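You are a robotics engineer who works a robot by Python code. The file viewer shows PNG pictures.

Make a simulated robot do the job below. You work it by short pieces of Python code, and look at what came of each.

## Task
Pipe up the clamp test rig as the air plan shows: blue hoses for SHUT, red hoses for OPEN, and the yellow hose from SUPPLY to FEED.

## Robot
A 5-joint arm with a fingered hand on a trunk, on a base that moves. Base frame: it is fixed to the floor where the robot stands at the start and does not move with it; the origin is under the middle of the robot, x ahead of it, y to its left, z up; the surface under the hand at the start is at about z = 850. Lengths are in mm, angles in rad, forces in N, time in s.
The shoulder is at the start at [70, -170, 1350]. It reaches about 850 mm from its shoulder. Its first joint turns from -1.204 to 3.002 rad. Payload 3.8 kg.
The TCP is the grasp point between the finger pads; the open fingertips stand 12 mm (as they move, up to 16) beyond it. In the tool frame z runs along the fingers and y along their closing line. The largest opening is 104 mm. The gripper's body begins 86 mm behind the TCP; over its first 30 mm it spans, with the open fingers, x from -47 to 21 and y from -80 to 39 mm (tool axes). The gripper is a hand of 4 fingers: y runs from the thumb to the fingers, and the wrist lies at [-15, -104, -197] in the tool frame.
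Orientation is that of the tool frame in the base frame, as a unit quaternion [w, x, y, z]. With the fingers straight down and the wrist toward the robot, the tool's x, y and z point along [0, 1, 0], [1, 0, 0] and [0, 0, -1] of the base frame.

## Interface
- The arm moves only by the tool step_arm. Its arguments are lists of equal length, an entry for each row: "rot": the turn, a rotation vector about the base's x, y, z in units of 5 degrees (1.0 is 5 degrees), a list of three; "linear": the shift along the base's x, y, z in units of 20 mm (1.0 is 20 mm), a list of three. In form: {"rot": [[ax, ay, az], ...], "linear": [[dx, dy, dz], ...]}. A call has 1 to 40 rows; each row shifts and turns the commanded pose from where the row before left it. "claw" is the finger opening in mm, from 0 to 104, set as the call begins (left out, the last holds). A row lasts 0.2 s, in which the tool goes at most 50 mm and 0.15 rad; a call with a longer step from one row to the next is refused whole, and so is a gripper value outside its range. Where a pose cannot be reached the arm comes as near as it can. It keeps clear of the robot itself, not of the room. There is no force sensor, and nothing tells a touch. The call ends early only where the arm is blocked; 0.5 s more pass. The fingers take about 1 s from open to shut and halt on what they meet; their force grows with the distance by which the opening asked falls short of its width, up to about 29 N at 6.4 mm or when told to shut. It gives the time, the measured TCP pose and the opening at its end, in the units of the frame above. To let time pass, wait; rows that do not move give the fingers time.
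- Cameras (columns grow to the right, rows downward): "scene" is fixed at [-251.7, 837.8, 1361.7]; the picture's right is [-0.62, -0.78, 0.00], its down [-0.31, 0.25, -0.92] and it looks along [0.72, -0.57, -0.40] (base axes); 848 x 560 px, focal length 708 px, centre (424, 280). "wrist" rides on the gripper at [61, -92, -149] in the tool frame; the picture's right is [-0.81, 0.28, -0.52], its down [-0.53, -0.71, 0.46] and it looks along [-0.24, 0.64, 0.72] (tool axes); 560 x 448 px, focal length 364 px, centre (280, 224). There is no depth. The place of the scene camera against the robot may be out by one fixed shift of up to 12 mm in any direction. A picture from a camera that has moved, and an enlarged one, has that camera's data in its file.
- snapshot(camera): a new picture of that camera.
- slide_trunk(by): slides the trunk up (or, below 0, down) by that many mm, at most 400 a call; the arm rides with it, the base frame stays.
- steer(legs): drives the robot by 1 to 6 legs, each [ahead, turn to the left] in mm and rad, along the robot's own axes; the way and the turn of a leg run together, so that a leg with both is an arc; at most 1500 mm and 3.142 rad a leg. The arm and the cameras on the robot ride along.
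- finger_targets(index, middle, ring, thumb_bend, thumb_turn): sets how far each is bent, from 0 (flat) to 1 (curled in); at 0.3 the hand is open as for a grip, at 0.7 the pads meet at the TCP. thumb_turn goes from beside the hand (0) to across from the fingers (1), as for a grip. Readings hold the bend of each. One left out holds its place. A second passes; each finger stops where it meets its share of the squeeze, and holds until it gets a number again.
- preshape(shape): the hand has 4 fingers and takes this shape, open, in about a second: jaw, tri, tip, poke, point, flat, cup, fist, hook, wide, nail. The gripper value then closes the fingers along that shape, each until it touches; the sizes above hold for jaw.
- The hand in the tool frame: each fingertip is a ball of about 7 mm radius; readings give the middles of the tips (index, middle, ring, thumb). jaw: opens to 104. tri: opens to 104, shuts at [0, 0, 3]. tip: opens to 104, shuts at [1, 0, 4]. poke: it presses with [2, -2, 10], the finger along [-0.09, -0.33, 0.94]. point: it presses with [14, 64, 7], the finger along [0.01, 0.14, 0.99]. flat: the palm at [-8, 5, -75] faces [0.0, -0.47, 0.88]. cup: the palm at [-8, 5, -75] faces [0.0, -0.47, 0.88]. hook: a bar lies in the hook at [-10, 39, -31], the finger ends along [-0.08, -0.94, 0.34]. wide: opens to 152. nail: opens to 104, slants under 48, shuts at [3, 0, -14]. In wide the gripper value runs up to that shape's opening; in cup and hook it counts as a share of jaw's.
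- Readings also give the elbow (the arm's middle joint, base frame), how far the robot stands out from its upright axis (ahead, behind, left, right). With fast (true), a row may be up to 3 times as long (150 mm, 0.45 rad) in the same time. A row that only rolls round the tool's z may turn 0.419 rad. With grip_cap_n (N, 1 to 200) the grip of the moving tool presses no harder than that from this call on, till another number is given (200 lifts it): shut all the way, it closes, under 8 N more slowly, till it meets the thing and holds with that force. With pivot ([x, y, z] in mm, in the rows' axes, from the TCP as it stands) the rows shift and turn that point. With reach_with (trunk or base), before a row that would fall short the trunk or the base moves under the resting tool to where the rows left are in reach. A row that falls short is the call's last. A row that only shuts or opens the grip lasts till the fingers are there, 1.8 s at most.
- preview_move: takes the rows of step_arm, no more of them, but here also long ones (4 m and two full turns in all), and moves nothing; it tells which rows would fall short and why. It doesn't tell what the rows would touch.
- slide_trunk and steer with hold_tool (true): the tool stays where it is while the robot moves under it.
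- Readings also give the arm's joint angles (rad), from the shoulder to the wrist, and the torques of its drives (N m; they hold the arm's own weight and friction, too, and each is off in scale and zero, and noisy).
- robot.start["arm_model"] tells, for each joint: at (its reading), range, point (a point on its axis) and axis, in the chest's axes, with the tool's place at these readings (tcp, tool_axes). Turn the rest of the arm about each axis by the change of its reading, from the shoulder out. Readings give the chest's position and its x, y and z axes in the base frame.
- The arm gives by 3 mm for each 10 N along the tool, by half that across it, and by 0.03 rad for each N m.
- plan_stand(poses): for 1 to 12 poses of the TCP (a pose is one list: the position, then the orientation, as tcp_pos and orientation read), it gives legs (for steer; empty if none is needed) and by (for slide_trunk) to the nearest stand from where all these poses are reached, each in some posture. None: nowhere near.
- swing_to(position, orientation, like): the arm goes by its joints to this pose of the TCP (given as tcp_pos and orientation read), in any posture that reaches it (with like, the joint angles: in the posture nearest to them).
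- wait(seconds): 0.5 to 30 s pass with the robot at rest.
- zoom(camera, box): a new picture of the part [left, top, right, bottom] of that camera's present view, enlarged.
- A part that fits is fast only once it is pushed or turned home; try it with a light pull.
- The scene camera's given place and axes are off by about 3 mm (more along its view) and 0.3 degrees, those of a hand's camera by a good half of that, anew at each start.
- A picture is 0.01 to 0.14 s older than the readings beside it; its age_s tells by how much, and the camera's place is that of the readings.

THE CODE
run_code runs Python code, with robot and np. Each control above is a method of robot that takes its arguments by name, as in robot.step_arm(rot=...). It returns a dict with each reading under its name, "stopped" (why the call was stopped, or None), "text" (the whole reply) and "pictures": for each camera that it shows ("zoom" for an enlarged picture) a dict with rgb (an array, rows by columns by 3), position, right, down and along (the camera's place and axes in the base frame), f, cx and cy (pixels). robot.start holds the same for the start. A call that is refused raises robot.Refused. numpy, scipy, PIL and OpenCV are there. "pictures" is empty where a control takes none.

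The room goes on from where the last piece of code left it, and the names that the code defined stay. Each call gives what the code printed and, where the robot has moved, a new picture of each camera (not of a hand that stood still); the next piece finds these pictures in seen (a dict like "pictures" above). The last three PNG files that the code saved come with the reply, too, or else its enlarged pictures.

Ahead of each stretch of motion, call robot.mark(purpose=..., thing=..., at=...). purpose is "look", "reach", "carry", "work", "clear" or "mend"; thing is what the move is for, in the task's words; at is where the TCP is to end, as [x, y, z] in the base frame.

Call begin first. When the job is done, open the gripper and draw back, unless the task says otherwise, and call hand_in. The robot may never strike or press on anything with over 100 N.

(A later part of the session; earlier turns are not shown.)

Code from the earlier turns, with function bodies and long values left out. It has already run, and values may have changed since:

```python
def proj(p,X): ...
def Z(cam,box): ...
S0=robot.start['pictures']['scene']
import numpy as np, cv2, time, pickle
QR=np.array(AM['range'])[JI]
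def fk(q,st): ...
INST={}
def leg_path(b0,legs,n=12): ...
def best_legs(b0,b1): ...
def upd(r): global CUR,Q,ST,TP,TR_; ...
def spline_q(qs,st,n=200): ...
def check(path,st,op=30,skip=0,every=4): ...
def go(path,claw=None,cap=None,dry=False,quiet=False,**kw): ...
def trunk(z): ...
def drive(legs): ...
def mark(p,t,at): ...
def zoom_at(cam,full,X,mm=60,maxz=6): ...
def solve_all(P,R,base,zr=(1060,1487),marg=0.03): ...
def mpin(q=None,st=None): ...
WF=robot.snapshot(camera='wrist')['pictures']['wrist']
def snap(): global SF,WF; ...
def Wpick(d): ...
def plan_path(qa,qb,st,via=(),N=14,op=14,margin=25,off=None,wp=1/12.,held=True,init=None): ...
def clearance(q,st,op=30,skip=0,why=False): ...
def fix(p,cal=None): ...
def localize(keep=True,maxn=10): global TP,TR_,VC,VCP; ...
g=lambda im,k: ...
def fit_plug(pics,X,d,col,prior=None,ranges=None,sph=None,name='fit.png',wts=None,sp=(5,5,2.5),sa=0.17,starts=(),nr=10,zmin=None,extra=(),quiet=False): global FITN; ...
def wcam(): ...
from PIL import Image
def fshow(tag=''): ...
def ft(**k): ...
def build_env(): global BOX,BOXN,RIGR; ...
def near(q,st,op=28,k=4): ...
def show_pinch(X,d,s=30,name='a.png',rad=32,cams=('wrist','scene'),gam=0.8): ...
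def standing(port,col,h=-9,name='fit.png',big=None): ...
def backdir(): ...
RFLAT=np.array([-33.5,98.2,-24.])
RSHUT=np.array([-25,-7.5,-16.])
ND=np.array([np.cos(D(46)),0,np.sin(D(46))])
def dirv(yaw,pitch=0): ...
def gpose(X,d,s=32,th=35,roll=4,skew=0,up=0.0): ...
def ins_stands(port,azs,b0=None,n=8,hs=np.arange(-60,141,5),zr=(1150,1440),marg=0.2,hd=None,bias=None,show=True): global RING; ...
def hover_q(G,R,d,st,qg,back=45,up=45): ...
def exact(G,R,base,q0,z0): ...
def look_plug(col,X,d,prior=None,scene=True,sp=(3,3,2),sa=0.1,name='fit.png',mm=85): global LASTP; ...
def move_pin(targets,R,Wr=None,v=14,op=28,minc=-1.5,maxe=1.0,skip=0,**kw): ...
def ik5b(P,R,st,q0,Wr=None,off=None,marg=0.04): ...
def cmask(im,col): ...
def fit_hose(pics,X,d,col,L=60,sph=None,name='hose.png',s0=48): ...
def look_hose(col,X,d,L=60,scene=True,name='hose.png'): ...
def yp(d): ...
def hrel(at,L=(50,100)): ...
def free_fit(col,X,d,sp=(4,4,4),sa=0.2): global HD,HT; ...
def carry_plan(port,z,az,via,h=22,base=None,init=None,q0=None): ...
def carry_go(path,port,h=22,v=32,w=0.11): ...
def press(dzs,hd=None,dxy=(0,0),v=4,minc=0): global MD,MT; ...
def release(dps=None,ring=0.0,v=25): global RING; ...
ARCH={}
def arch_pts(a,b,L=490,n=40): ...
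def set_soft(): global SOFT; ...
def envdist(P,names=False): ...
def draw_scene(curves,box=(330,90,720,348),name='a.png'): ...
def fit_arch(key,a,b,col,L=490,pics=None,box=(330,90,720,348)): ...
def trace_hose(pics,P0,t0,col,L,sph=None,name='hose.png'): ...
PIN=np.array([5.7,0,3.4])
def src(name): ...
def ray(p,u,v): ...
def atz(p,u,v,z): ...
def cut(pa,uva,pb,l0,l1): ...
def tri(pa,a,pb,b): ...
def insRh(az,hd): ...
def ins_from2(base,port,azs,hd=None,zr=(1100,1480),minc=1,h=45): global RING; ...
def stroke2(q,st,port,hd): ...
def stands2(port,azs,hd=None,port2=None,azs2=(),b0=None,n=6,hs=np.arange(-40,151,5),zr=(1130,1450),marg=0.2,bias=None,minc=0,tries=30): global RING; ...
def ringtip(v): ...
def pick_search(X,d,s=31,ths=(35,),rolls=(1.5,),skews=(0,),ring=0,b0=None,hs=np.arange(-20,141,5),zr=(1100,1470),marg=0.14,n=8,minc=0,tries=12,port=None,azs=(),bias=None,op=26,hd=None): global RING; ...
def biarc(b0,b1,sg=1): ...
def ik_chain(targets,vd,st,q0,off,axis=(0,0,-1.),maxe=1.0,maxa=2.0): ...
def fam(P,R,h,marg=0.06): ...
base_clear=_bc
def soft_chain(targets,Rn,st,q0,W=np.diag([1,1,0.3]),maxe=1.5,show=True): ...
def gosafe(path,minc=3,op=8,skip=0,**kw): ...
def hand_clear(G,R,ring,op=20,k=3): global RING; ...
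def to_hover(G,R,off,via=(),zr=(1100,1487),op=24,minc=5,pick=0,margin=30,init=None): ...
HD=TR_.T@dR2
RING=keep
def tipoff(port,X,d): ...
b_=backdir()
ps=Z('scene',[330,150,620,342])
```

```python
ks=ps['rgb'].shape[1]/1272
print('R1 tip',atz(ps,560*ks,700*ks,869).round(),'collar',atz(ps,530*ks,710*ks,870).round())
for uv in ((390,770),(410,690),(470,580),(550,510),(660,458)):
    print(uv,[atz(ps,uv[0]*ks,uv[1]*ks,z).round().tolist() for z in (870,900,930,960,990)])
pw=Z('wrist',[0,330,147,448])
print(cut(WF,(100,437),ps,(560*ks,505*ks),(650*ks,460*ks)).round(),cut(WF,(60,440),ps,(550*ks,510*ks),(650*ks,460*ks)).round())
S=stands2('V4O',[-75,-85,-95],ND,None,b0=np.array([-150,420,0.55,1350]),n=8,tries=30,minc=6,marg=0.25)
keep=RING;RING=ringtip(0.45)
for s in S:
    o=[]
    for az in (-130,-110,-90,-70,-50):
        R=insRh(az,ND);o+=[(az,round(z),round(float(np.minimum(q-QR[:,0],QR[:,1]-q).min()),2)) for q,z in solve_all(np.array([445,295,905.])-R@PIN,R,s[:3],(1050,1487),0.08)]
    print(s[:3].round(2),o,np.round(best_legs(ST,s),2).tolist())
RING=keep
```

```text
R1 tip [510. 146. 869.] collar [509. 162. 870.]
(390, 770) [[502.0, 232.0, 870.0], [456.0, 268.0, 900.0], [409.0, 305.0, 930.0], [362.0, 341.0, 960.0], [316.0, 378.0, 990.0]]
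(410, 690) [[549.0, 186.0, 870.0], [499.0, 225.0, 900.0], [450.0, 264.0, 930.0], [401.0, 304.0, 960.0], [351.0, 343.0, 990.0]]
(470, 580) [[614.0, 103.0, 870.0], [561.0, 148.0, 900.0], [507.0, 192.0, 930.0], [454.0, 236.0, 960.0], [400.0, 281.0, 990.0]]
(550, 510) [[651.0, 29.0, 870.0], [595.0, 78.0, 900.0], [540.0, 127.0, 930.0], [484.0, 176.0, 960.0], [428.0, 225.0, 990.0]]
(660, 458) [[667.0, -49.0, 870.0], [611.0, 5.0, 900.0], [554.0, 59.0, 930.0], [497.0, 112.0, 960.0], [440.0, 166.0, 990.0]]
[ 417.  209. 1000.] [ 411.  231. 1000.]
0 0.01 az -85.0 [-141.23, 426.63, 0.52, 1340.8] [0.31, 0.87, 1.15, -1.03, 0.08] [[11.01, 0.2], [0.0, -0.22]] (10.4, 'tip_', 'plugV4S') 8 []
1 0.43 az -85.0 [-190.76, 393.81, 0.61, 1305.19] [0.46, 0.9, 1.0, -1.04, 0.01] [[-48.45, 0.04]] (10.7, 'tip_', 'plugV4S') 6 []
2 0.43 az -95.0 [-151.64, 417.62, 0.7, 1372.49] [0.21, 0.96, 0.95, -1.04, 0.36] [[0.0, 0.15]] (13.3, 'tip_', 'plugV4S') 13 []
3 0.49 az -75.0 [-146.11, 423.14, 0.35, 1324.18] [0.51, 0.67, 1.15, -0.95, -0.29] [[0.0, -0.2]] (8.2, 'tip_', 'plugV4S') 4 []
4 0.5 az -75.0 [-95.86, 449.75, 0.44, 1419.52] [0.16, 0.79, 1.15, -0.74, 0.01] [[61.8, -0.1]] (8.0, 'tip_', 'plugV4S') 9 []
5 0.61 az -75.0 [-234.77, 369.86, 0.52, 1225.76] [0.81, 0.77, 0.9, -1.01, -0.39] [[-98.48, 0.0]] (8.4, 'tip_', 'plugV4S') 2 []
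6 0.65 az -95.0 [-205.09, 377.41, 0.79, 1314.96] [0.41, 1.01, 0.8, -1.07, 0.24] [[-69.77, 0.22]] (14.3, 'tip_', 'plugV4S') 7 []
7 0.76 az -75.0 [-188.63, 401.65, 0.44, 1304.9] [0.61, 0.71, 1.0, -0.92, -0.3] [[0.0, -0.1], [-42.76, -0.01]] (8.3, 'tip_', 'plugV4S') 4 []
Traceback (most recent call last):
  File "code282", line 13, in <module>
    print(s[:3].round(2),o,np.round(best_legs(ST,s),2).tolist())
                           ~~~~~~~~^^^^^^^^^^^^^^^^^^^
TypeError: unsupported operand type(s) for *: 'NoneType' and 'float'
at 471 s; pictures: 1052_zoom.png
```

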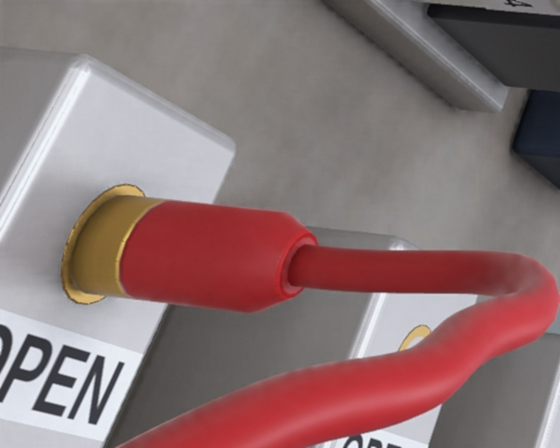

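```python
code='''
def roll_scan(P,d,bases,ths=(48,),rolls=range(-180,180,15),ring=0.5,op=20,minc=2,skews=(0,),zr=(1080,1487),marg=0.1):
    global RING
    keep=RING;RING=ringtip(ring) if ring>0 else RFLAT;out=[]
    for b in bases:
        b=np.array(b[:3],float);o=[]
        for th in ths:
          for ro in rolls:
            for sk in skews:
              G,R=gpose(np.array(P,float),d,0,th,ro,sk)
              for q,z in solve_all(G-R@PIN,R,b,zr,marg):
                c=clearance(q,np.r_[b,z],op,2,True)
                if c[0]>minc and c[4]>15: o.append((th,ro,sk,round(z),round(float(np.minimum(q-QR[:,0],QR[:,1]-q).min()),2),round(c[0]),c[1]));out.append((b,th,ro,sk,z,q,c))
        print(b.round(2).tolist(),o)
    RING=keep;return out
'''
open('lib58.py','w').write(code);exec(code)
B=[np.r_[ST[:2],h] for h in (0.45,0.61,0.85,1.07,1.3)]+[leg_path(ST,[[-120,-0.3]],4)[-1][:3],[-205,377,0.79],[-185,398,0.52]]
o=roll_scan([425,292,930],dirv(-30,-45),B)
```

```text
[-61.0, 375.3, 0.45] [(48, -135, 0, 1281, 0.15, 16, 'cam'), (48, -90, 0, 1282, 0.18, 26, 'ipip')]
[-61.0, 375.3, 0.61] [(48, -120, 0, 1385, 0.4, 32, 'cam'), (48, -105, 0, 1340, 0.25, 31, 'imcp'), (48, -90, 0, 1344, 0.12, 26, 'ipip')]
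[-61.0, 375.3, 0.85] [(48, -105, 0, 1479, 0.3, 31, 'imcp')]
[-61.0, 375.3, 1.07] []
[-61.0, 375.3, 1.3] []
[-133.32, 280.1, 0.77] [(48, -120, 0, 1303, 0.28, 32, 'cam'), (48, -105, 0, 1292, 0.27, 31, 'imcp'), (48, -90, 0, 1319, 0.17, 26, 'ipip')]
[-205.0, 377.0, 0.79] [(48, -120, 0, 1414, 0.54, 32, 'cam'), (48, -105, 0, 1373, 0.31, 31, 'imcp'), (48, -90, 0, 1373, 0.14, 26, 'ipip')]
[-185.0, 398.0, 0.52] [(48, -135, 0, 1255, 0.4, 16, 'cam'), (48, -120, 0, 1249, 0.42, 32, 'cam'), (48, -105, 0, 1268, 0.36, 31, 'imcp'), (48, -90, 0, 1292, 0.22, 26, 'ipip')]
at 471 s; pictures: none, as the robot has not moved
```

```python
code='''
def add_soft(key,pts):
    pts=np.array(pts,float);s=np.r_[0,np.cumsum(np.linalg.norm(np.diff(pts,axis=0),axis=1))];u=np.linspace(0,s[-1],50)
    ARCH[key]=np.c_[[np.interp(u,s,pts[:,i]) for i in range(3)]].T;set_soft()
def move_stand(legs,qh,z,op=24,minc=10,via=(),held=False,v=40,w=0.13,init=None):
    """arm to its next posture in free air, then the drive, then the trunk"""
    path=plan_path(Q,qh,ST,via=via,op=op,held=held,margin=40,init=init);c=check(path,ST,op)
    p=leg_path(ST,legs,10) if len(legs) else np.array([ST[:3]]);cd=min(clearance(qh,np.r_[a[:3],ST[3]],op)[0] for a in p);cb=base_clear(p[:,0],p[:,1],p[:,2]).min()
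    cz=min(clearance(qh,np.r_[p[-1][:3],a],op)[0] for a in np.linspace(ST[3],z,12));print('drive clear',round(cd),'base',round(cb),'trunk way',round(cz),'hand',mpin(qh,ST).round(),mpin(qh,np.r_[p[-1][:3],z]).round())
    assert c[0]>minc and c[1]>10 and cd>minc and cb>20 and cz>minc
    go(path,v=v,w=w)
    if len(legs): drive(legs)
    if abs(z-ST[3])>4: trunk(z)
'''
open('lib59.py','w').write(code);exec(code)
add_soft('r',[(444,130,941),(442,140,975),(438,166,995),(417,209,1000),(402,275,992),(403,302,960),(440,280,912),(480,250,885),(505,194,870)])
b=np.r_[ST[:2],0.61];G,R=gpose(np.array([425,292,930.]),dirv(-30,-45),0,48,-112,0)
qg,zg=solve_all(G-R@PIN,R,b,(1100,1487),0.08)[0];print(qg.round(2),zg,'z',yp(R[:,2]),'y',yp(R[:,1]),'x',yp(R[:,0]))
qh,e,er=ik5b(G-R[:,2]*55+[0,15,15],R,np.r_[b,zg],qg,None,PIN);print(qh.round(2),e,er.round(1),near(qh,np.r_[b,zg],28,3),near(qg,np.r_[b,zg],28,6))
```

```text
[-0.84  1.05  2.21 -0.46 -1.11] 1351.5939665959822 z (11, -20) y (120, -41) x (-98, -42)
[-0.9   1.08  2.47 -0.81 -1.08] 0.06898825221210728 [ 6.3 -3.2  2.9] [('ttip', 'arch', 9.4), ('tip_', 'arch', 21.3), ('itip', 'arch', 28.7)] [('mdip', 'arch', -3.8), ('mtip', 'arch', -0.8), ('ttip', 'arch', 7.9), ('tmcp', 'arch', 9.9), ('itip', 'arch', 14.1), ('tip_', 'arch', 18.1)]
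at 471 s; pictures: none, as the robot has not moved
```

```python
ARCH.pop('r');set_soft()
for P,yw in (([412,228,991],100),([405,262,988],90)):
    print(P)
    for y2 in (yw-35,yw-15,yw+5):
        print(y2,end=' ');o=roll_scan(P,dirv(y2,0),[np.r_[ST[:2],h] for h in (0.61,1.07)],ths=(5,25),rolls=(-20,0,20),ring=0.84,op=28)
```

```text
[412, 228, 991]
65 [-61.0, 375.3, 0.61] [(5, 0, 0, 1462, 0.34, 71, 'rdip')]
[-61.0, 375.3, 1.07] []
85 [-61.0, 375.3, 0.61] [(5, 0, 0, 1434, 0.24, 71, 'tip_')]
[-61.0, 375.3, 1.07] []
105 [-61.0, 375.3, 0.61] [(5, 0, 0, 1473, 0.27, 70, 'tip_')]
[-61.0, 375.3, 1.07] []
[405, 262, 988]
55 [-61.0, 375.3, 0.61] [(5, 0, 0, 1399, 0.15, 68, 'rtip')]
[-61.0, 375.3, 1.07] []
75 [-61.0, 375.3, 0.61] [(5, 0, 0, 1450, 0.29, 73, 'rtip')]
[-61.0, 375.3, 1.07] []
95 [-61.0, 375.3, 0.61] [(5, 0, 0, 1409, 0.21, 77, 'tip_'), (25, 0, 0, 1486, 0.35, 70, 'rtip')]
[-61.0, 375.3, 1.07] []
at 471 s; pictures: none, as the robot has not moved
```

```python
b=np.r_[ST[:2],0.61];st=np.r_[b,ST[3]];R=gpose(np.zeros(3),dirv(95,0),0,8,0,0)[1]
q0=solve_all(np.array([410,235,991.])-R@PIN,R,b,(1100,1487),0.08);print([(q.round(2),round(z)) for q,z in q0])
qh,e,er=ik5b(np.array([410,205,1045.]),R,st,q0[0][0],None,PIN);print(qh.round(2),e,er.round(1))
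mark('mend','red hose',[410,235,991])
ft(ring=0.84);RING=RSHUT
move_stand([[0,0.61-ST[2]]],qh,ST[3],op=28,via=[(470,330,1085)]);fshow();snap()
ps=Z('scene',[380,190,560,309]);Image.fromarray(g(ps['rgb'],0.8)).resize((1272,840),Image.LANCZOS).save('s.png')
```

```text
[(array([-0.84,  1.12,  2.08, -0.73,  1.61]), 1470)]
[-1.03  1.56  2.34 -1.27  2.05] 0.014063680763612278 [14.9  3.7  9.1]
{'ring': 0.84} t 472.4 fingers op 28.7 bend [0.59, 0.86, 0.78, 0.6, 0.98] [[6.1, 20.7, 4.2], [-8.8, -14.0, -29.6], [-24.8, -6.7, -15.9], [5.0, -22.9, 3.8]] 
path: min clear (106.4, 'ttip', 'plugC2O') at 0.0 self 164 z 1049.0 1091.0 len 260.0
drive clear 74 base 121 trunk way 74 hand [ 437.  432. 1045.] [ 410.  205. 1045.]
t 476.0 stopped None tcp [438.2, 429.3, 1047.6] op 29.0 st [-61.5, 375.7, 1.071, 1456.1] q [-1.06, 1.61, 2.34, -1.27, 2.11] model-meas [-0.1, -0.8, 0.2] 0.08
   joints allow a turn about the tool's z of : [0.0, 0.0]
   rows 14 end err [-0.0, 0.2, 0.1] [-0.16, -0.14, 0.05]
t 477.8 stopped None tcp [410.9, 202.4, 1048.3] op 29.0 st [-60.5, 376.5, 0.614, 1456.8] q [-1.05, 1.6, 2.34, -1.27, 2.1] model-meas [0.3, 1.5, 0.3] 0.04
 t 477.8 fingers op 29.0 bend [0.59, 0.86, 0.84, 0.6, 0.98] [[6.1, 20.7, 4.2], [-8.8, -14.0, -29.6], [-23.4, -15.1, -28.3], [5.0, -22.9, 3.8]]
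at 478 s; pictures: scene, wrist, s.png
```

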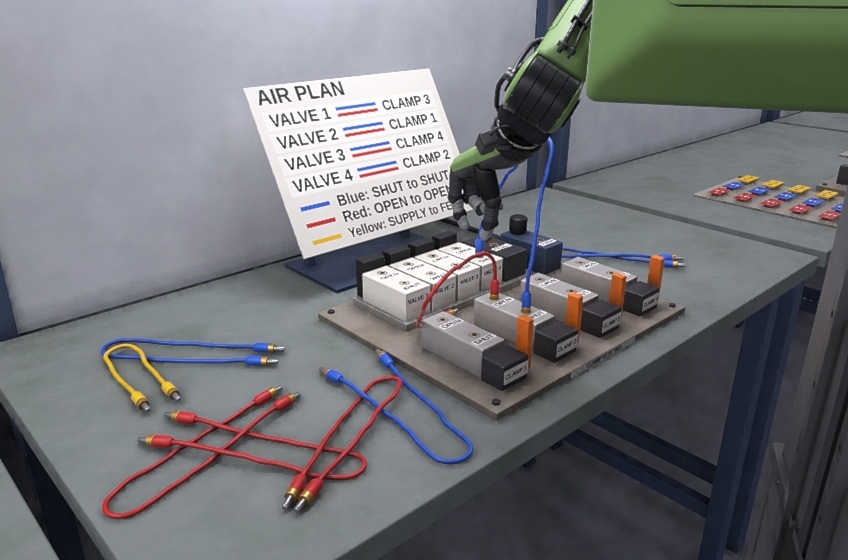

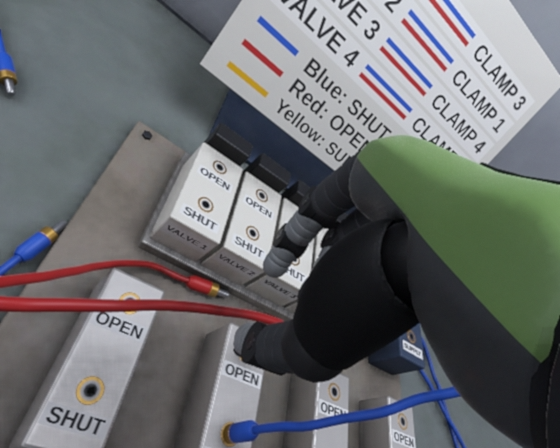

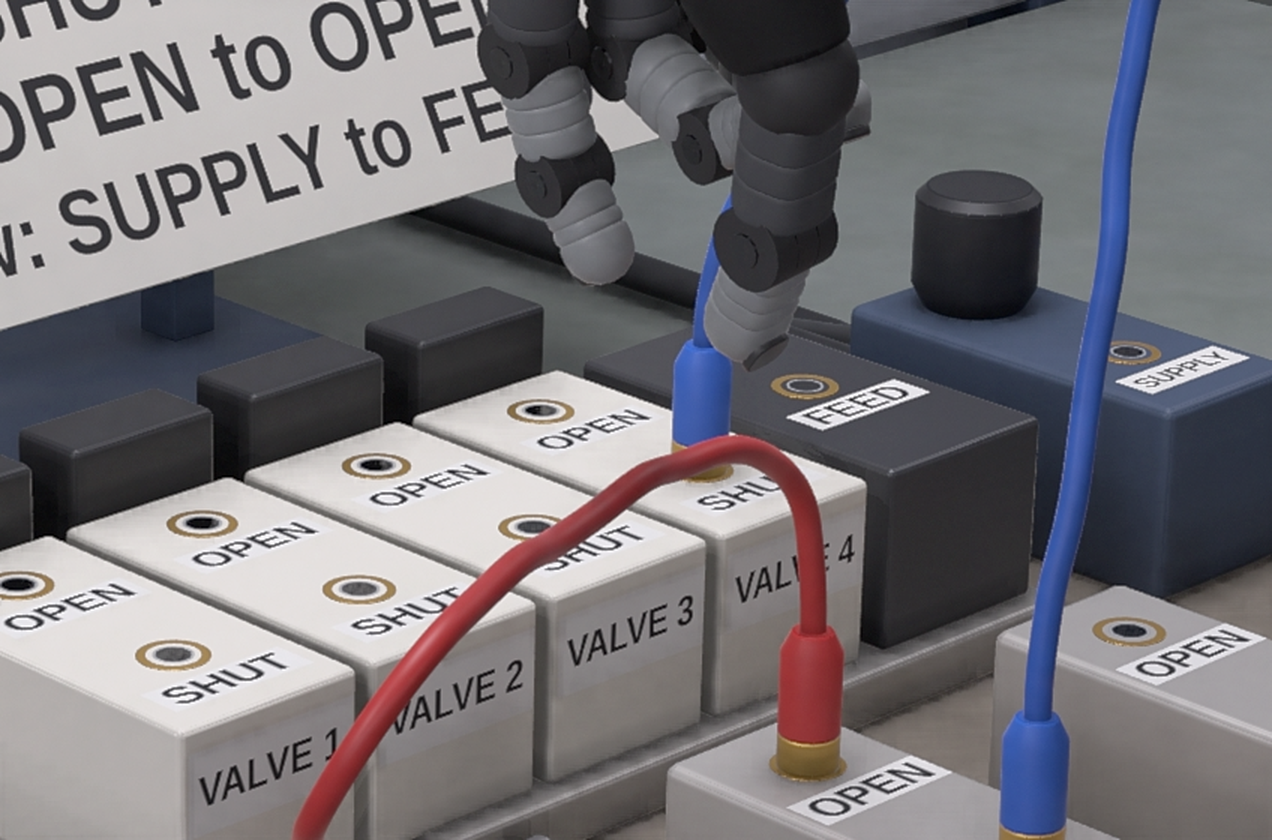

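```python
code='''
def cut_poly(pa,uvs,pb,poly,kb=1.0):
    out=[];poly=np.array(poly,float)*kb
    for uv in uvs:
        for l0,l1 in zip(poly[:-1],poly[1:]):
            X=cut(pa,uv,pb,l0,l1);w=proj(fix(pb),X);t=(w-l0)@(l1-l0)/((l1-l0)@(l1-l0))
            if -0.02<=t<=1.02: out.append(X);print(uv,X.round(1))
    return np.array(out)
'''
open('lib60.py','w').write(code);exec(code)
ks=ps['rgb'].shape[1]/1272
H=cut_poly(WF,[(2,304),(40,304.5),(80,305),(130,305),(170,306),(200,308),(240,313),(275,321)],ps,[(795,490),(740,446),(650,475),(585,518),(520,558),(430,650),(340,765),(305,835)],ks)
```

```text
(2, 304) [ 372.3  303.  1000.7]
(40, 304.5) [ 377.5  291.3 1003.3]
(80, 305) [ 384.2  277.8 1004.2]
(130, 305) [ 394.2  258.6 1005. ]
(170, 306) [ 404.9  239.5 1002. ]
(200, 308) [413.3 222.6 999.9]
(240, 313) [423.8 196.8 998.7]
(275, 321) [435.  166.9 993.1]
at 478 s; pictures: none, as the robot has not moved
```

```python
P=np.array([405,239.5,992.5]);R=gpose(P,dirv(108,0),0,10,0,0)[1]
move_pin([[406,232,1020],P],R,Wr=Wpick(dirv(108,0)),v=18,skip=0,minc=8)
show_pinch(np.array([405,239.5,1002])+dirv(117,5)*30,dirv(117,5),30,rad=45)
```

```text
end err 0.1 [7.6 1.5 0.9] [('ttip', 'lever1', 66.2), ('tip_', 'lever1', 70.6), ('itip', 'C1', 76.5)]
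path: min clear (66.2, 'ttip', 'lever1') at 1.0 self 181 z 996.0 1049.0 len 65.0
t 480.0 stopped None tcp [406.6, 235.3, 996.4] op 29.0 st [-61.2, 375.2, 0.615, 1457.9] q [-0.9, 1.27, 2.13, -0.72, 1.54] model-meas [0.6, -0.3, 0.6] 0.23
   joints allow a turn about the tool's z of : [0.0, 0.0]
   rows 9 end err [-0.2, 1.3, 0.8] [0.1, -0.14, 0.1]
at 480 s; pictures: scene, wrist, a.png
```

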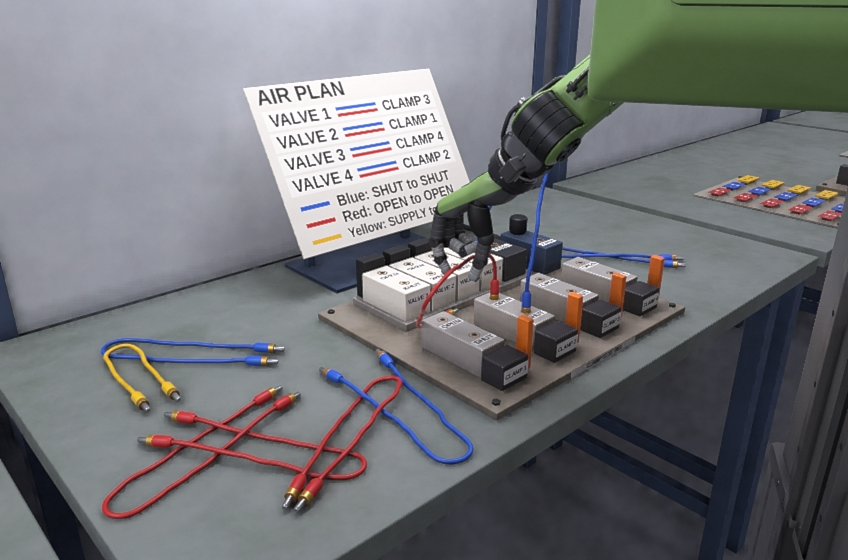

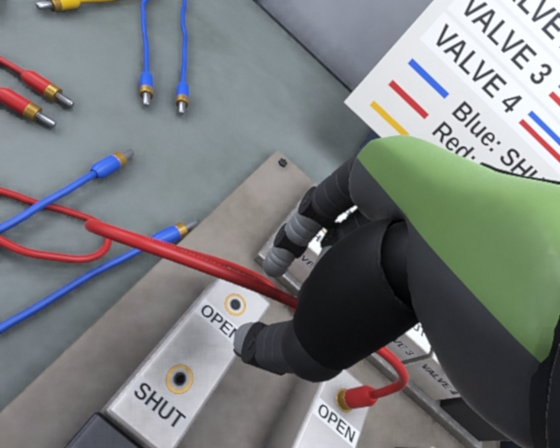

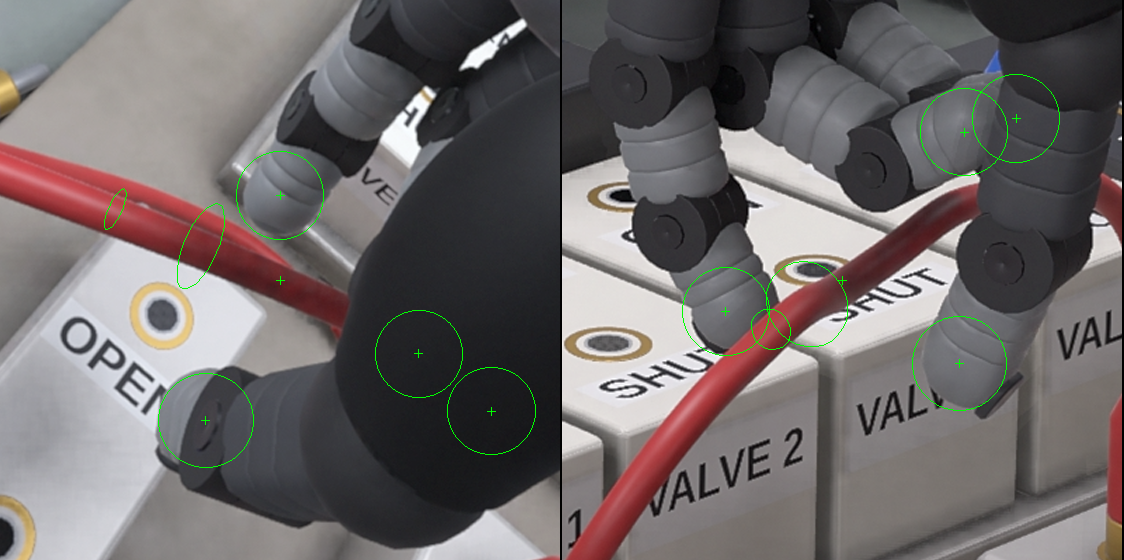

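```python
ft(index=0.71,thumb_bend=0.715,thumb_turn=0.96)
trunk(1484)
qs=[Q]
for P,yw in (([430,245,1070],90),([475,235,1125],65),([530,200,1170],35),([570,160,1190],15)):
    R=gpose(np.zeros(3),dirv(yw,0),0,15,0,0)[1];qs+=soft_chain([P],R,ST,qs[-1],np.diag([1,1,0.6]))[1:]
    print('   x',yp(fk(qs[-1],ST)[1][:,0]))
path=spline_q(qs,ST);check(path,ST,6)
```

```text
{'index': 0.71, 'thumb_bend': 0.715, 'thumb_turn': 0.96} t 480.9 fingers op 0.0 bend [0.7, 0.86, 0.84, 0.69, 0.99] [[6.8, 5.9, 3.9], [-8.8, -14.0, -29.6], [-23.4, -15.1, -28.3], [4.8, -8.2, 4.1]] 
t 481.9 stopped None tcp [406.9, 233.3, 1022.3] op 0.0 st [-61.3, 374.0, 0.614, 1483.8] q [-0.91, 1.27, 2.13, -0.72, 1.55] model-meas [-0.7, -0.4, 0.1] 0.03
[430, 245, 1070] [-0.96  1.52  2.28 -1.08  2.26] 0.0 z (71, -81) y (-11, 1) (115.6, 'rdip', 'arch')
   x (79, 9)
[475, 235, 1125] [-0.87  1.54  2.35 -1.38  2.54] 0.0 z (29, -70) y (-30, 11) (120.5, 'rmcp', 'arch')
   x (63, 17)
[530, 200, 1170] [-0.19  0.96  2.21 -1.95  1.99] 0.0 z (-8, -67) y (-62, 14) (126.0, 'rpip', 'arch')
   x (33, 17)
[570, 160, 1190] [-0.12  1.02  2.07 -1.95  2.1 ] 0.0 z (-17, -62) y (-73, 17) (121.3, 'rpip', 'arch')
   x (24, 22)
path: min clear (90.2, 'ttip', 'lever1') at 0.0 self 186 z 1022.0 1191.0 len 289.0
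at 482 s; pictures: scene, wrist
```

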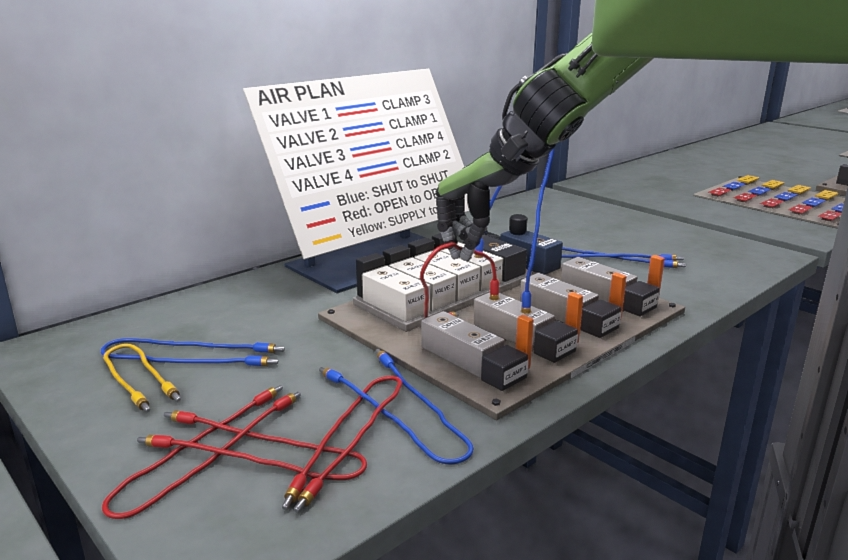

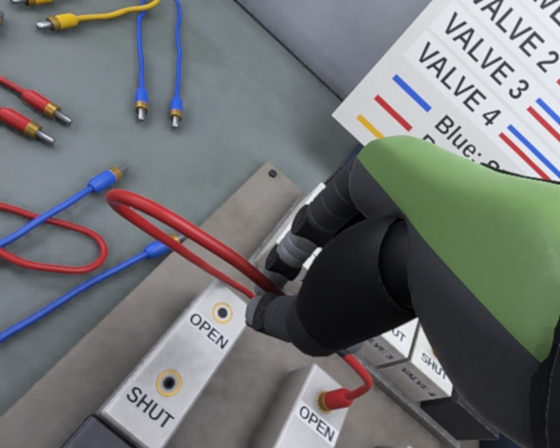

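```python
path=plan_path(Q,qs[-1],ST,via=[(440,235,1085),(505,210,1155)],op=6,held=False)
for q in path[::40]: R=fk(q,ST)[1];print(mpin(q,ST).round(),yp(R[:,2]),yp(R[:,1]))
gosafe(path,minc=20,v=18,w=0.08);upd(robot.wait(seconds=0.8));fshow();snap()
ps=Z('scene',[330,70,680,301]);Image.fromarray(g(ps['rgb'],0.8)).resize((1272,840),Image.LANCZOS).save('s.png')
```

```text
[ 404.  238. 1019.] (126, -88) (17, -1)
[ 428.  238. 1063.] (-37, -84) (6, 4)
[ 457.  231. 1108.] (-26, -78) (-8, 12)
[ 494.  216. 1146.] (-17, -72) (-26, 18)
[ 532.  193. 1172.] (-13, -66) (-48, 20)
path: min clear (89.5, 'ttip', 'lever1') at 0.0 self 181 z 1022.0 1191.0 len 256.0
t 486.7 stopped None tcp [565.2, 160.9, 1189.7] op 0.0 st [-61.8, 375.6, 0.614, 1482.7] q [-0.12, 1.02, 2.07, -1.95, 2.09] model-meas [-2.0, -0.3, 0.2] 0.1
   joints allow a turn about the tool's z of : [0.0, -0.175]
   rows 22 end err [0.8, 2.2, -1.0] [0.03, 0.11, -0.08]
 t 487.5 fingers op 0.0 bend [0.71, 0.86, 0.84, 0.69, 0.99] [[5.8, 4.6, 3.4], [-8.8, -14.0, -29.6], [-23.4, -15.1, -28.3], [5.2, -8.8, 2.8]]
at 488 s; pictures: scene, wrist, s.png
```

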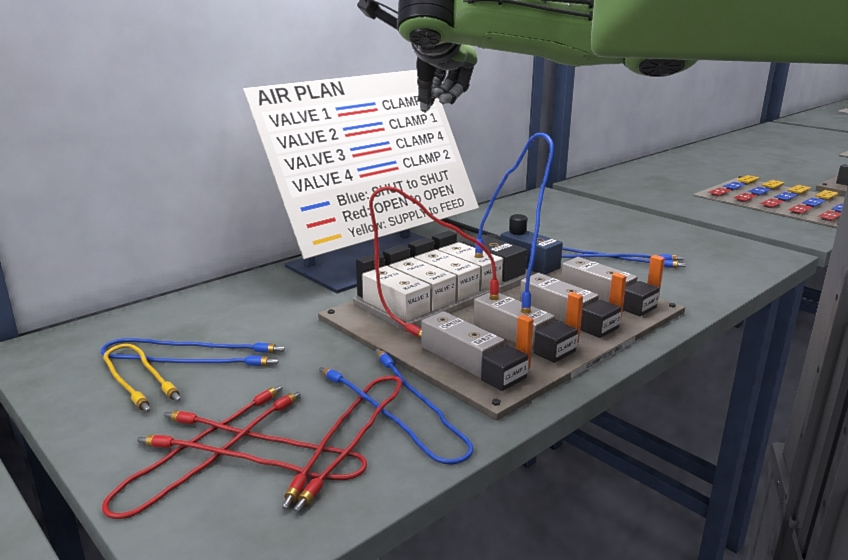

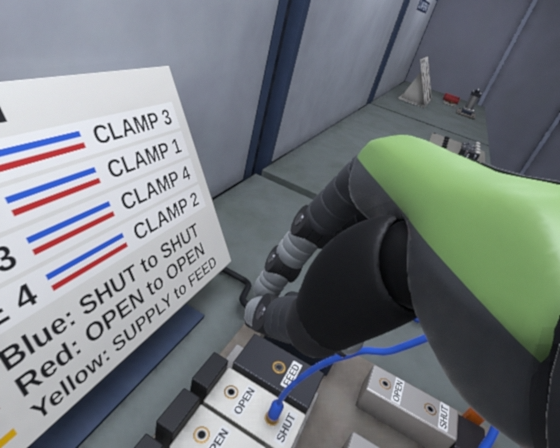

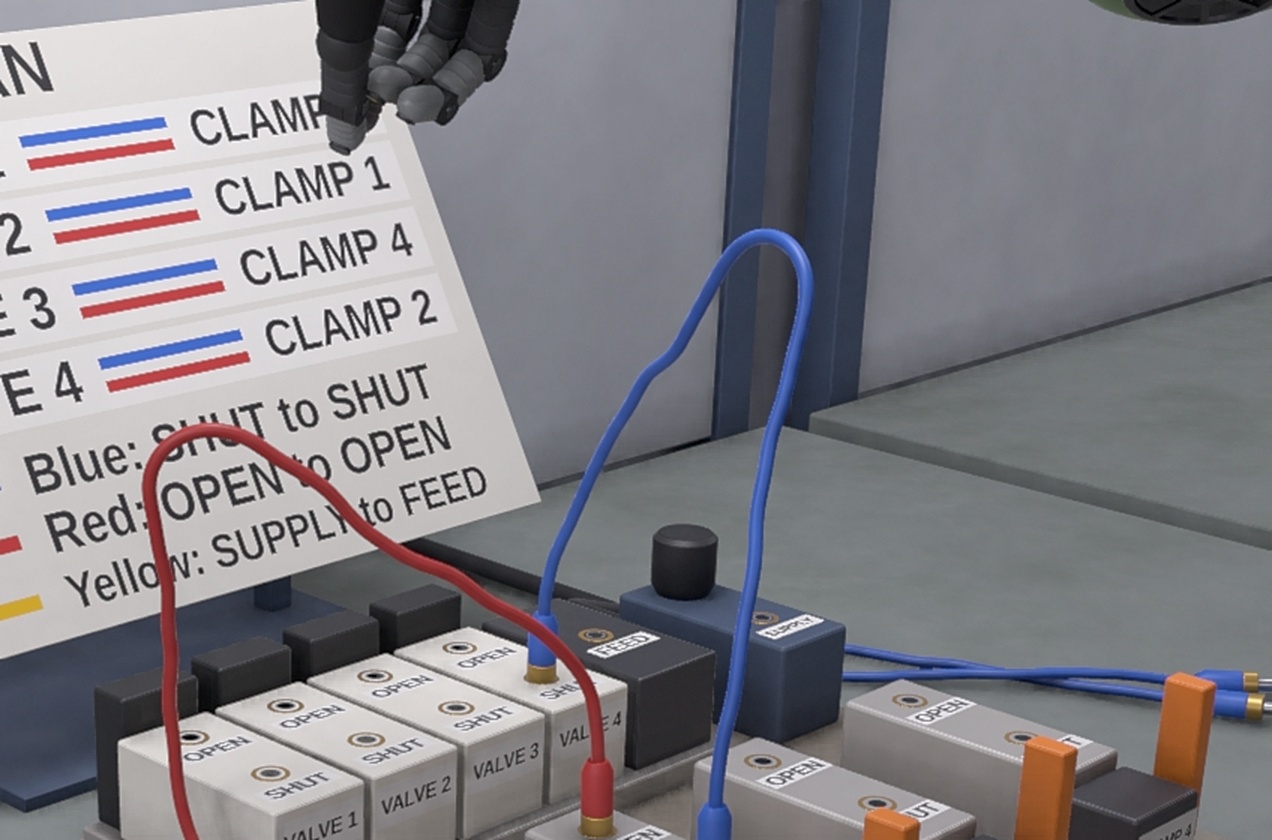

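```python
ps=Z('scene',[345,255,545,387]);Image.fromarray(g(ps['rgb'],0.8)).resize((1272,840),Image.LANCZOS).save('s.png')
ks=ps['rgb'].shape[1]/1272
print(standing('C2O','red',-15))
```

```text
t 487.5 C2O n [27] depth 13.77 tilt [0.8, -4.5]
  theta 66.4 side -12.3 {'i': [295.2, 33.5, -128.2], 'm': [315.0, 10.2, -101.6], 'r': [307.9, 10.6, -88.7], 't': [292.6, 20.4, -127.4]} op 0.0
(array([444.45, 128.86, 894.73]), array([ 0.01, -0.08, -1.  ]))
at 488 s; pictures: s.png, fit.png
```

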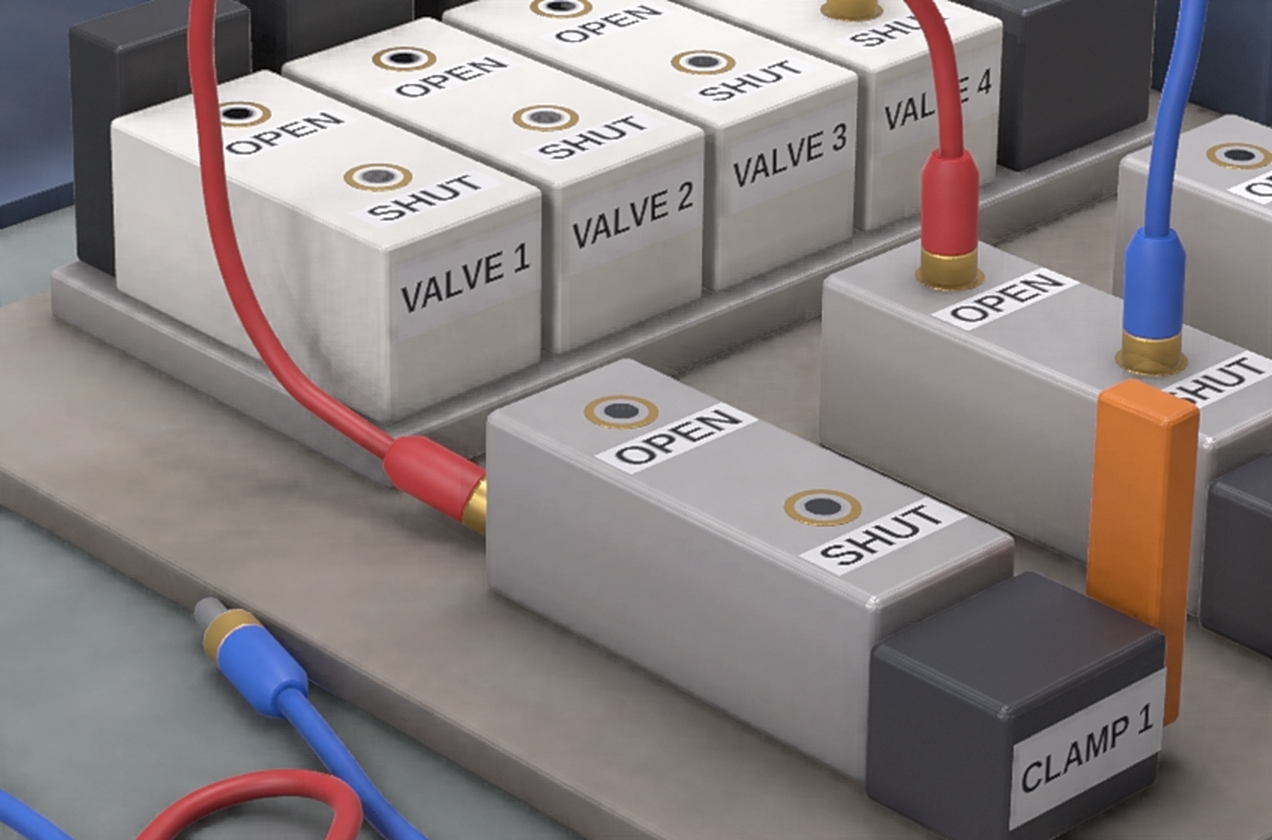

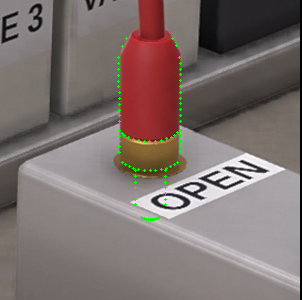

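```python
for uv in ((478,508),(392,452),(340,420),(290,380),(240,305),(212,200),(202,50)):
    print(uv,[atz(ps,uv[0]*ks,uv[1]*ks,z).round().tolist() for z in (875,890,905,920,940,960,990)])
c=atz(ps,478*ks,508*ks,878)
XR1,dR1=fit_plug([zoom_at('scene',S0,c,90)],c+dirv(-120,-35)*19,dirv(-120,-35),'red',lambda X,d:[(X[2]-866.2)/0.5*3],None,None,'fit.png',sp=(3,3,0.5),sa=0.25,nr=20)
print((XR1-dR1*48).round(1))
```

```text
(478, 508) [[470.0, 254.0, 875.0], [448.0, 272.0, 890.0], [425.0, 290.0, 905.0], [403.0, 307.0, 920.0], [373.0, 331.0, 940.0], [343.0, 355.0, 960.0], [297.0, 390.0, 990.0]]
(392, 452) [[506.0, 252.0, 875.0], [482.0, 270.0, 890.0], [458.0, 288.0, 905.0], [435.0, 306.0, 920.0], [403.0, 330.0, 940.0], [372.0, 353.0, 960.0], [324.0, 389.0, 990.0]]
(340, 420) [[527.0, 252.0, 875.0], [503.0, 270.0, 890.0], [478.0, 288.0, 905.0], [454.0, 305.0, 920.0], [422.0, 329.0, 940.0], [389.0, 353.0, 960.0], [341.0, 389.0, 990.0]]
(290, 380) [[552.0, 248.0, 875.0], [527.0, 266.0, 890.0], [502.0, 284.0, 905.0], [477.0, 302.0, 920.0], [444.0, 326.0, 940.0], [410.0, 350.0, 960.0], [360.0, 386.0, 990.0]]
(240, 305) [[596.0, 233.0, 875.0], [569.0, 251.0, 890.0], [543.0, 270.0, 905.0], [516.0, 288.0, 920.0], [481.0, 313.0, 940.0], [446.0, 337.0, 960.0], [393.0, 374.0, 990.0]]
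(212, 200) [[655.0, 200.0, 875.0], [627.0, 219.0, 890.0], [598.0, 239.0, 905.0], [570.0, 258.0, 920.0], [532.0, 284.0, 940.0], [495.0, 310.0, 960.0], [438.0, 349.0, 990.0]]
(202, 50) [[746.0, 140.0, 875.0], [715.0, 161.0, 890.0], [683.0, 182.0, 905.0], [652.0, 204.0, 920.0], [611.0, 232.0, 940.0], [570.0, 260.0, 960.0], [507.0, 303.0, 990.0]]
fit n [34] err 0.12 tip [457.4, 239.5, 866.2] yaw -157.7 pitch -15.3
[500.3 257.1 878.8]
at 488 s; pictures: fit.png
```

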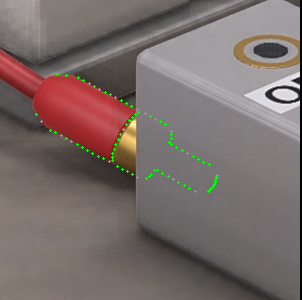

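```python
add_soft('r',[(444,130,941),(446,145,985),(465,210,1030),(490,280,1085),(505,305,1070),(507,303,990),(525,285,940),(520,262,890)])
mark('reach','red hose',[520,290,945])
R=gpose(np.zeros(3),dirv(20,0),0,8,0,0)[1]
qs=soft_chain([[565,260,1185],[545,360,1130]],R,ST,Q,np.diag([1,1,0.6]))
ft(index=0.61,thumb_bend=0.61,thumb_turn=0.965,ring=0.5);RING=ringtip(0.5)
gosafe(spline_q(qs,ST),minc=15,op=26,v=34);snap()
pw=zoom_at('wrist',wcam(),[505,275,900],170);Image.fromarray(g(pw['rgb'],0.8)).resize((1120,896),Image.LANCZOS).save('w.png')
```

```text
[565, 260, 1185] [ 0.08  0.8   2.11 -1.95  1.69] 0.0 z (9, -72) y (-55, 8) (109.7, 'rtip', 'arch')
[545, 360, 1130] [ 0.22  0.5   1.99 -1.95  1.58] 0.0 z (66, -73) y (-52, -8) (65.7, 'rdip', 'arch')
{'index': 0.61, 'thumb_bend': 0.61, 'thumb_turn': 0.965, 'ring': 0.5} t 488.8 fingers op 24.0 bend [0.61, 0.86, 0.58, 0.6, 0.99] [[6.3, 19.9, 4.4], [-8.8, -14.0, -29.6], [-26.8, 25.6, -1.5], [4.2, -20.1, 3.0]] 
path: min clear (45.4, 'rtip', 'arch') at 1.0 self 130 z 1132.0 1193.0 len 212.0
t 491.4 stopped None tcp [541.2, 354.5, 1133.1] op 24.1 st [-62.0, 375.9, 0.615, 1482.7] q [0.22, 0.5, 1.99, -1.95, 1.58] model-meas [-1.4, 1.1, -1.5] 0.18
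   joints allow a turn about the tool's z of : [0.0, 0.0]
   rows 11 end err [-0.8, -1.0, 1.8] [0.03, -0.0, -0.03]
at 491 s; pictures: scene, wrist, w.png
```

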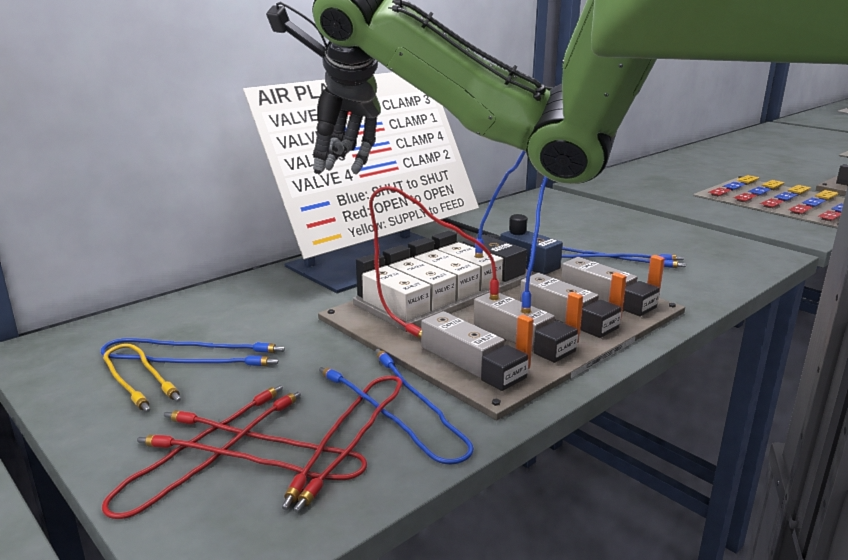

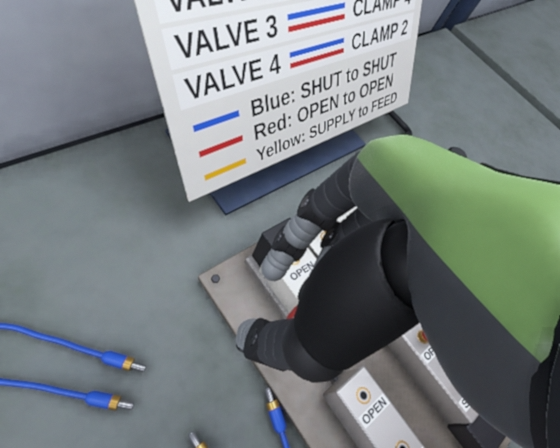

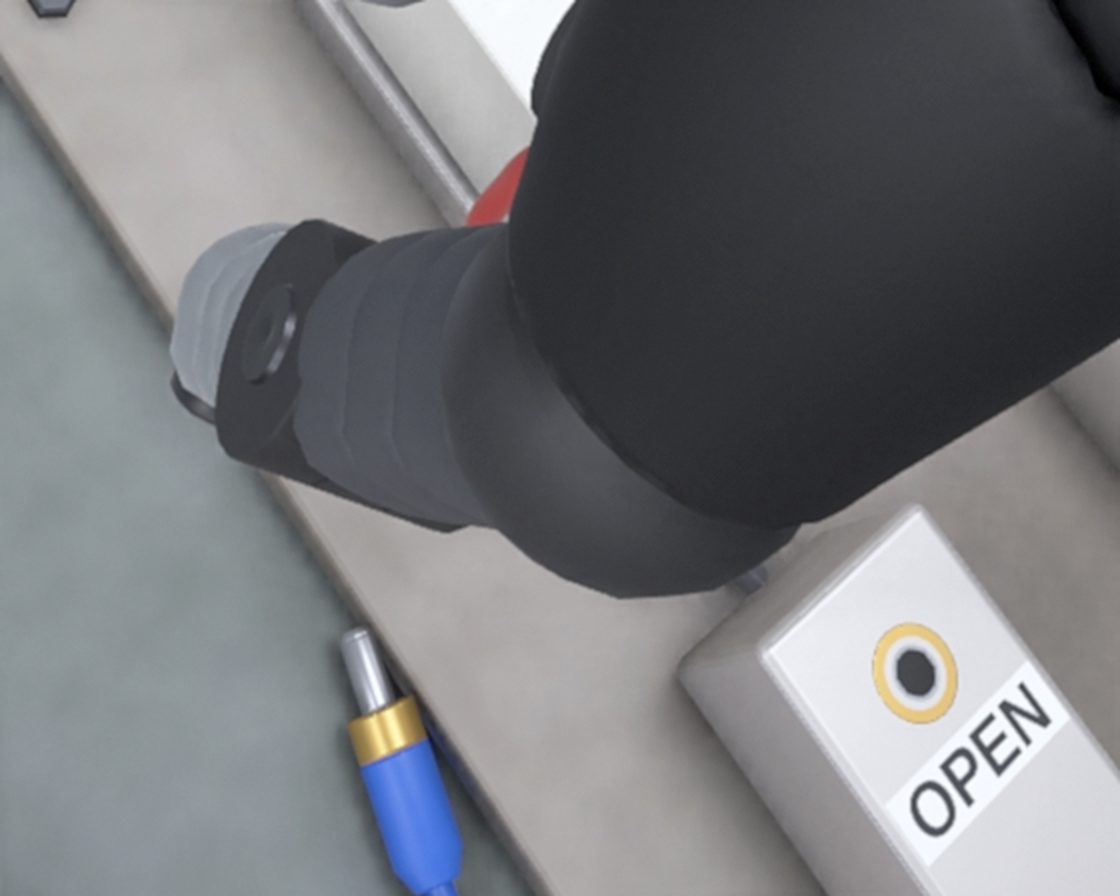

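```python
import types
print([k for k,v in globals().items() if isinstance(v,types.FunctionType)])
print(ST,Q,TP)
snap()
```

```text
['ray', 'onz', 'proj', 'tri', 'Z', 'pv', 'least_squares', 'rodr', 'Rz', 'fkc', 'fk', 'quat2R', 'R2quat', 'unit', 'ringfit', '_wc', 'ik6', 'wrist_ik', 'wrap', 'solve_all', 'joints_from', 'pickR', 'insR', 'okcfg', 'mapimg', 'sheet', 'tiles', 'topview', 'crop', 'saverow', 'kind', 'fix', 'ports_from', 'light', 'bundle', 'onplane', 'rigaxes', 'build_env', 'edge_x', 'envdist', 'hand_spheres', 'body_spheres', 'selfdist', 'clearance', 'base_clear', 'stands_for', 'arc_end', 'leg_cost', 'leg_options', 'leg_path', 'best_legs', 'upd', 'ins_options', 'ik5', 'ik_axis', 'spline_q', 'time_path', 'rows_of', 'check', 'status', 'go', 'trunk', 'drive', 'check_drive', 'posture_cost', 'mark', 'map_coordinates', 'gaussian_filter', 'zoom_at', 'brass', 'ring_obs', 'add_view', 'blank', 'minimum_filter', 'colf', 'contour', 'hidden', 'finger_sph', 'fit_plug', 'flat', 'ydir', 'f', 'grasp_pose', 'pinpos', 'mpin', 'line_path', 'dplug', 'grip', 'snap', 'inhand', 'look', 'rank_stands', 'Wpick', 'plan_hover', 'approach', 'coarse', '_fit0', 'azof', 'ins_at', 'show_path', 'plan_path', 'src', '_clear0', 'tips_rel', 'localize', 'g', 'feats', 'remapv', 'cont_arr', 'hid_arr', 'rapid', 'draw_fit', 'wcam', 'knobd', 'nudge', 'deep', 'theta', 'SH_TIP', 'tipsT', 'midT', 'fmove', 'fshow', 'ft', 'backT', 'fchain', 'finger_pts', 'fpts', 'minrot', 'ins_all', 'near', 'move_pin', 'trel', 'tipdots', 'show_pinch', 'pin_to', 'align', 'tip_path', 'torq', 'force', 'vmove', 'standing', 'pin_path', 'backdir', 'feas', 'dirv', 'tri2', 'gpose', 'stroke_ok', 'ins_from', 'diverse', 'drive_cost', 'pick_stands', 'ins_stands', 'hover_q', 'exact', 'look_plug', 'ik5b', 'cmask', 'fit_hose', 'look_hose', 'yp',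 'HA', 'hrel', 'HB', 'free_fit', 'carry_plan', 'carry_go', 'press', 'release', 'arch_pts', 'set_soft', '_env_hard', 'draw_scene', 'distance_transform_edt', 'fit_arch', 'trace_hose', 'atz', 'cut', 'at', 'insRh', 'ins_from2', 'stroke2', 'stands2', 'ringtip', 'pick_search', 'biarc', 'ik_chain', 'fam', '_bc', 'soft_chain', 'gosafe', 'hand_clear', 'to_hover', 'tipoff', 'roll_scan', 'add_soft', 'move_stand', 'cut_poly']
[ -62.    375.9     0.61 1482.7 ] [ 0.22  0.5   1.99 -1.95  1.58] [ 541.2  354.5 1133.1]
at 491 s; pictures: none, as the robot has not moved
```

```python
for n in ['snap','Z','zoom_at','wcam','proj','ray','atz','tri','cut','cut_poly','topview','tiles','g','pin_to','fix']:
    src(n)
```

```text
at 491 s; pictures: none, as the robot has not moved
```

```python
for n in ['gpose','solve_all','ik5b','ik_axis','insRh','ins_from2','stands2','stroke2','roll_scan','hand_clear','plan_path']:
    src(n)
```

```text
at 491 s; pictures: none, as the robot has not moved
```

```python
for n in ['gosafe','go','move_pin','to_hover','move_stand','tip_path','press','release','trunk','drive','mark','ft','soft_chain','ik_chain']:
    src(n)
```

```text
at 491 s; pictures: none, as the robot has not moved
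```

```python
for n in ['look_plug','look_hose','inhand','align','standing','trel','show_pinch','tipoff','fit_arch','add_soft','fit_hose','trace_hose']:
    src(n)
```

```text
at 491 s; pictures: none, as the robot has not moved
```

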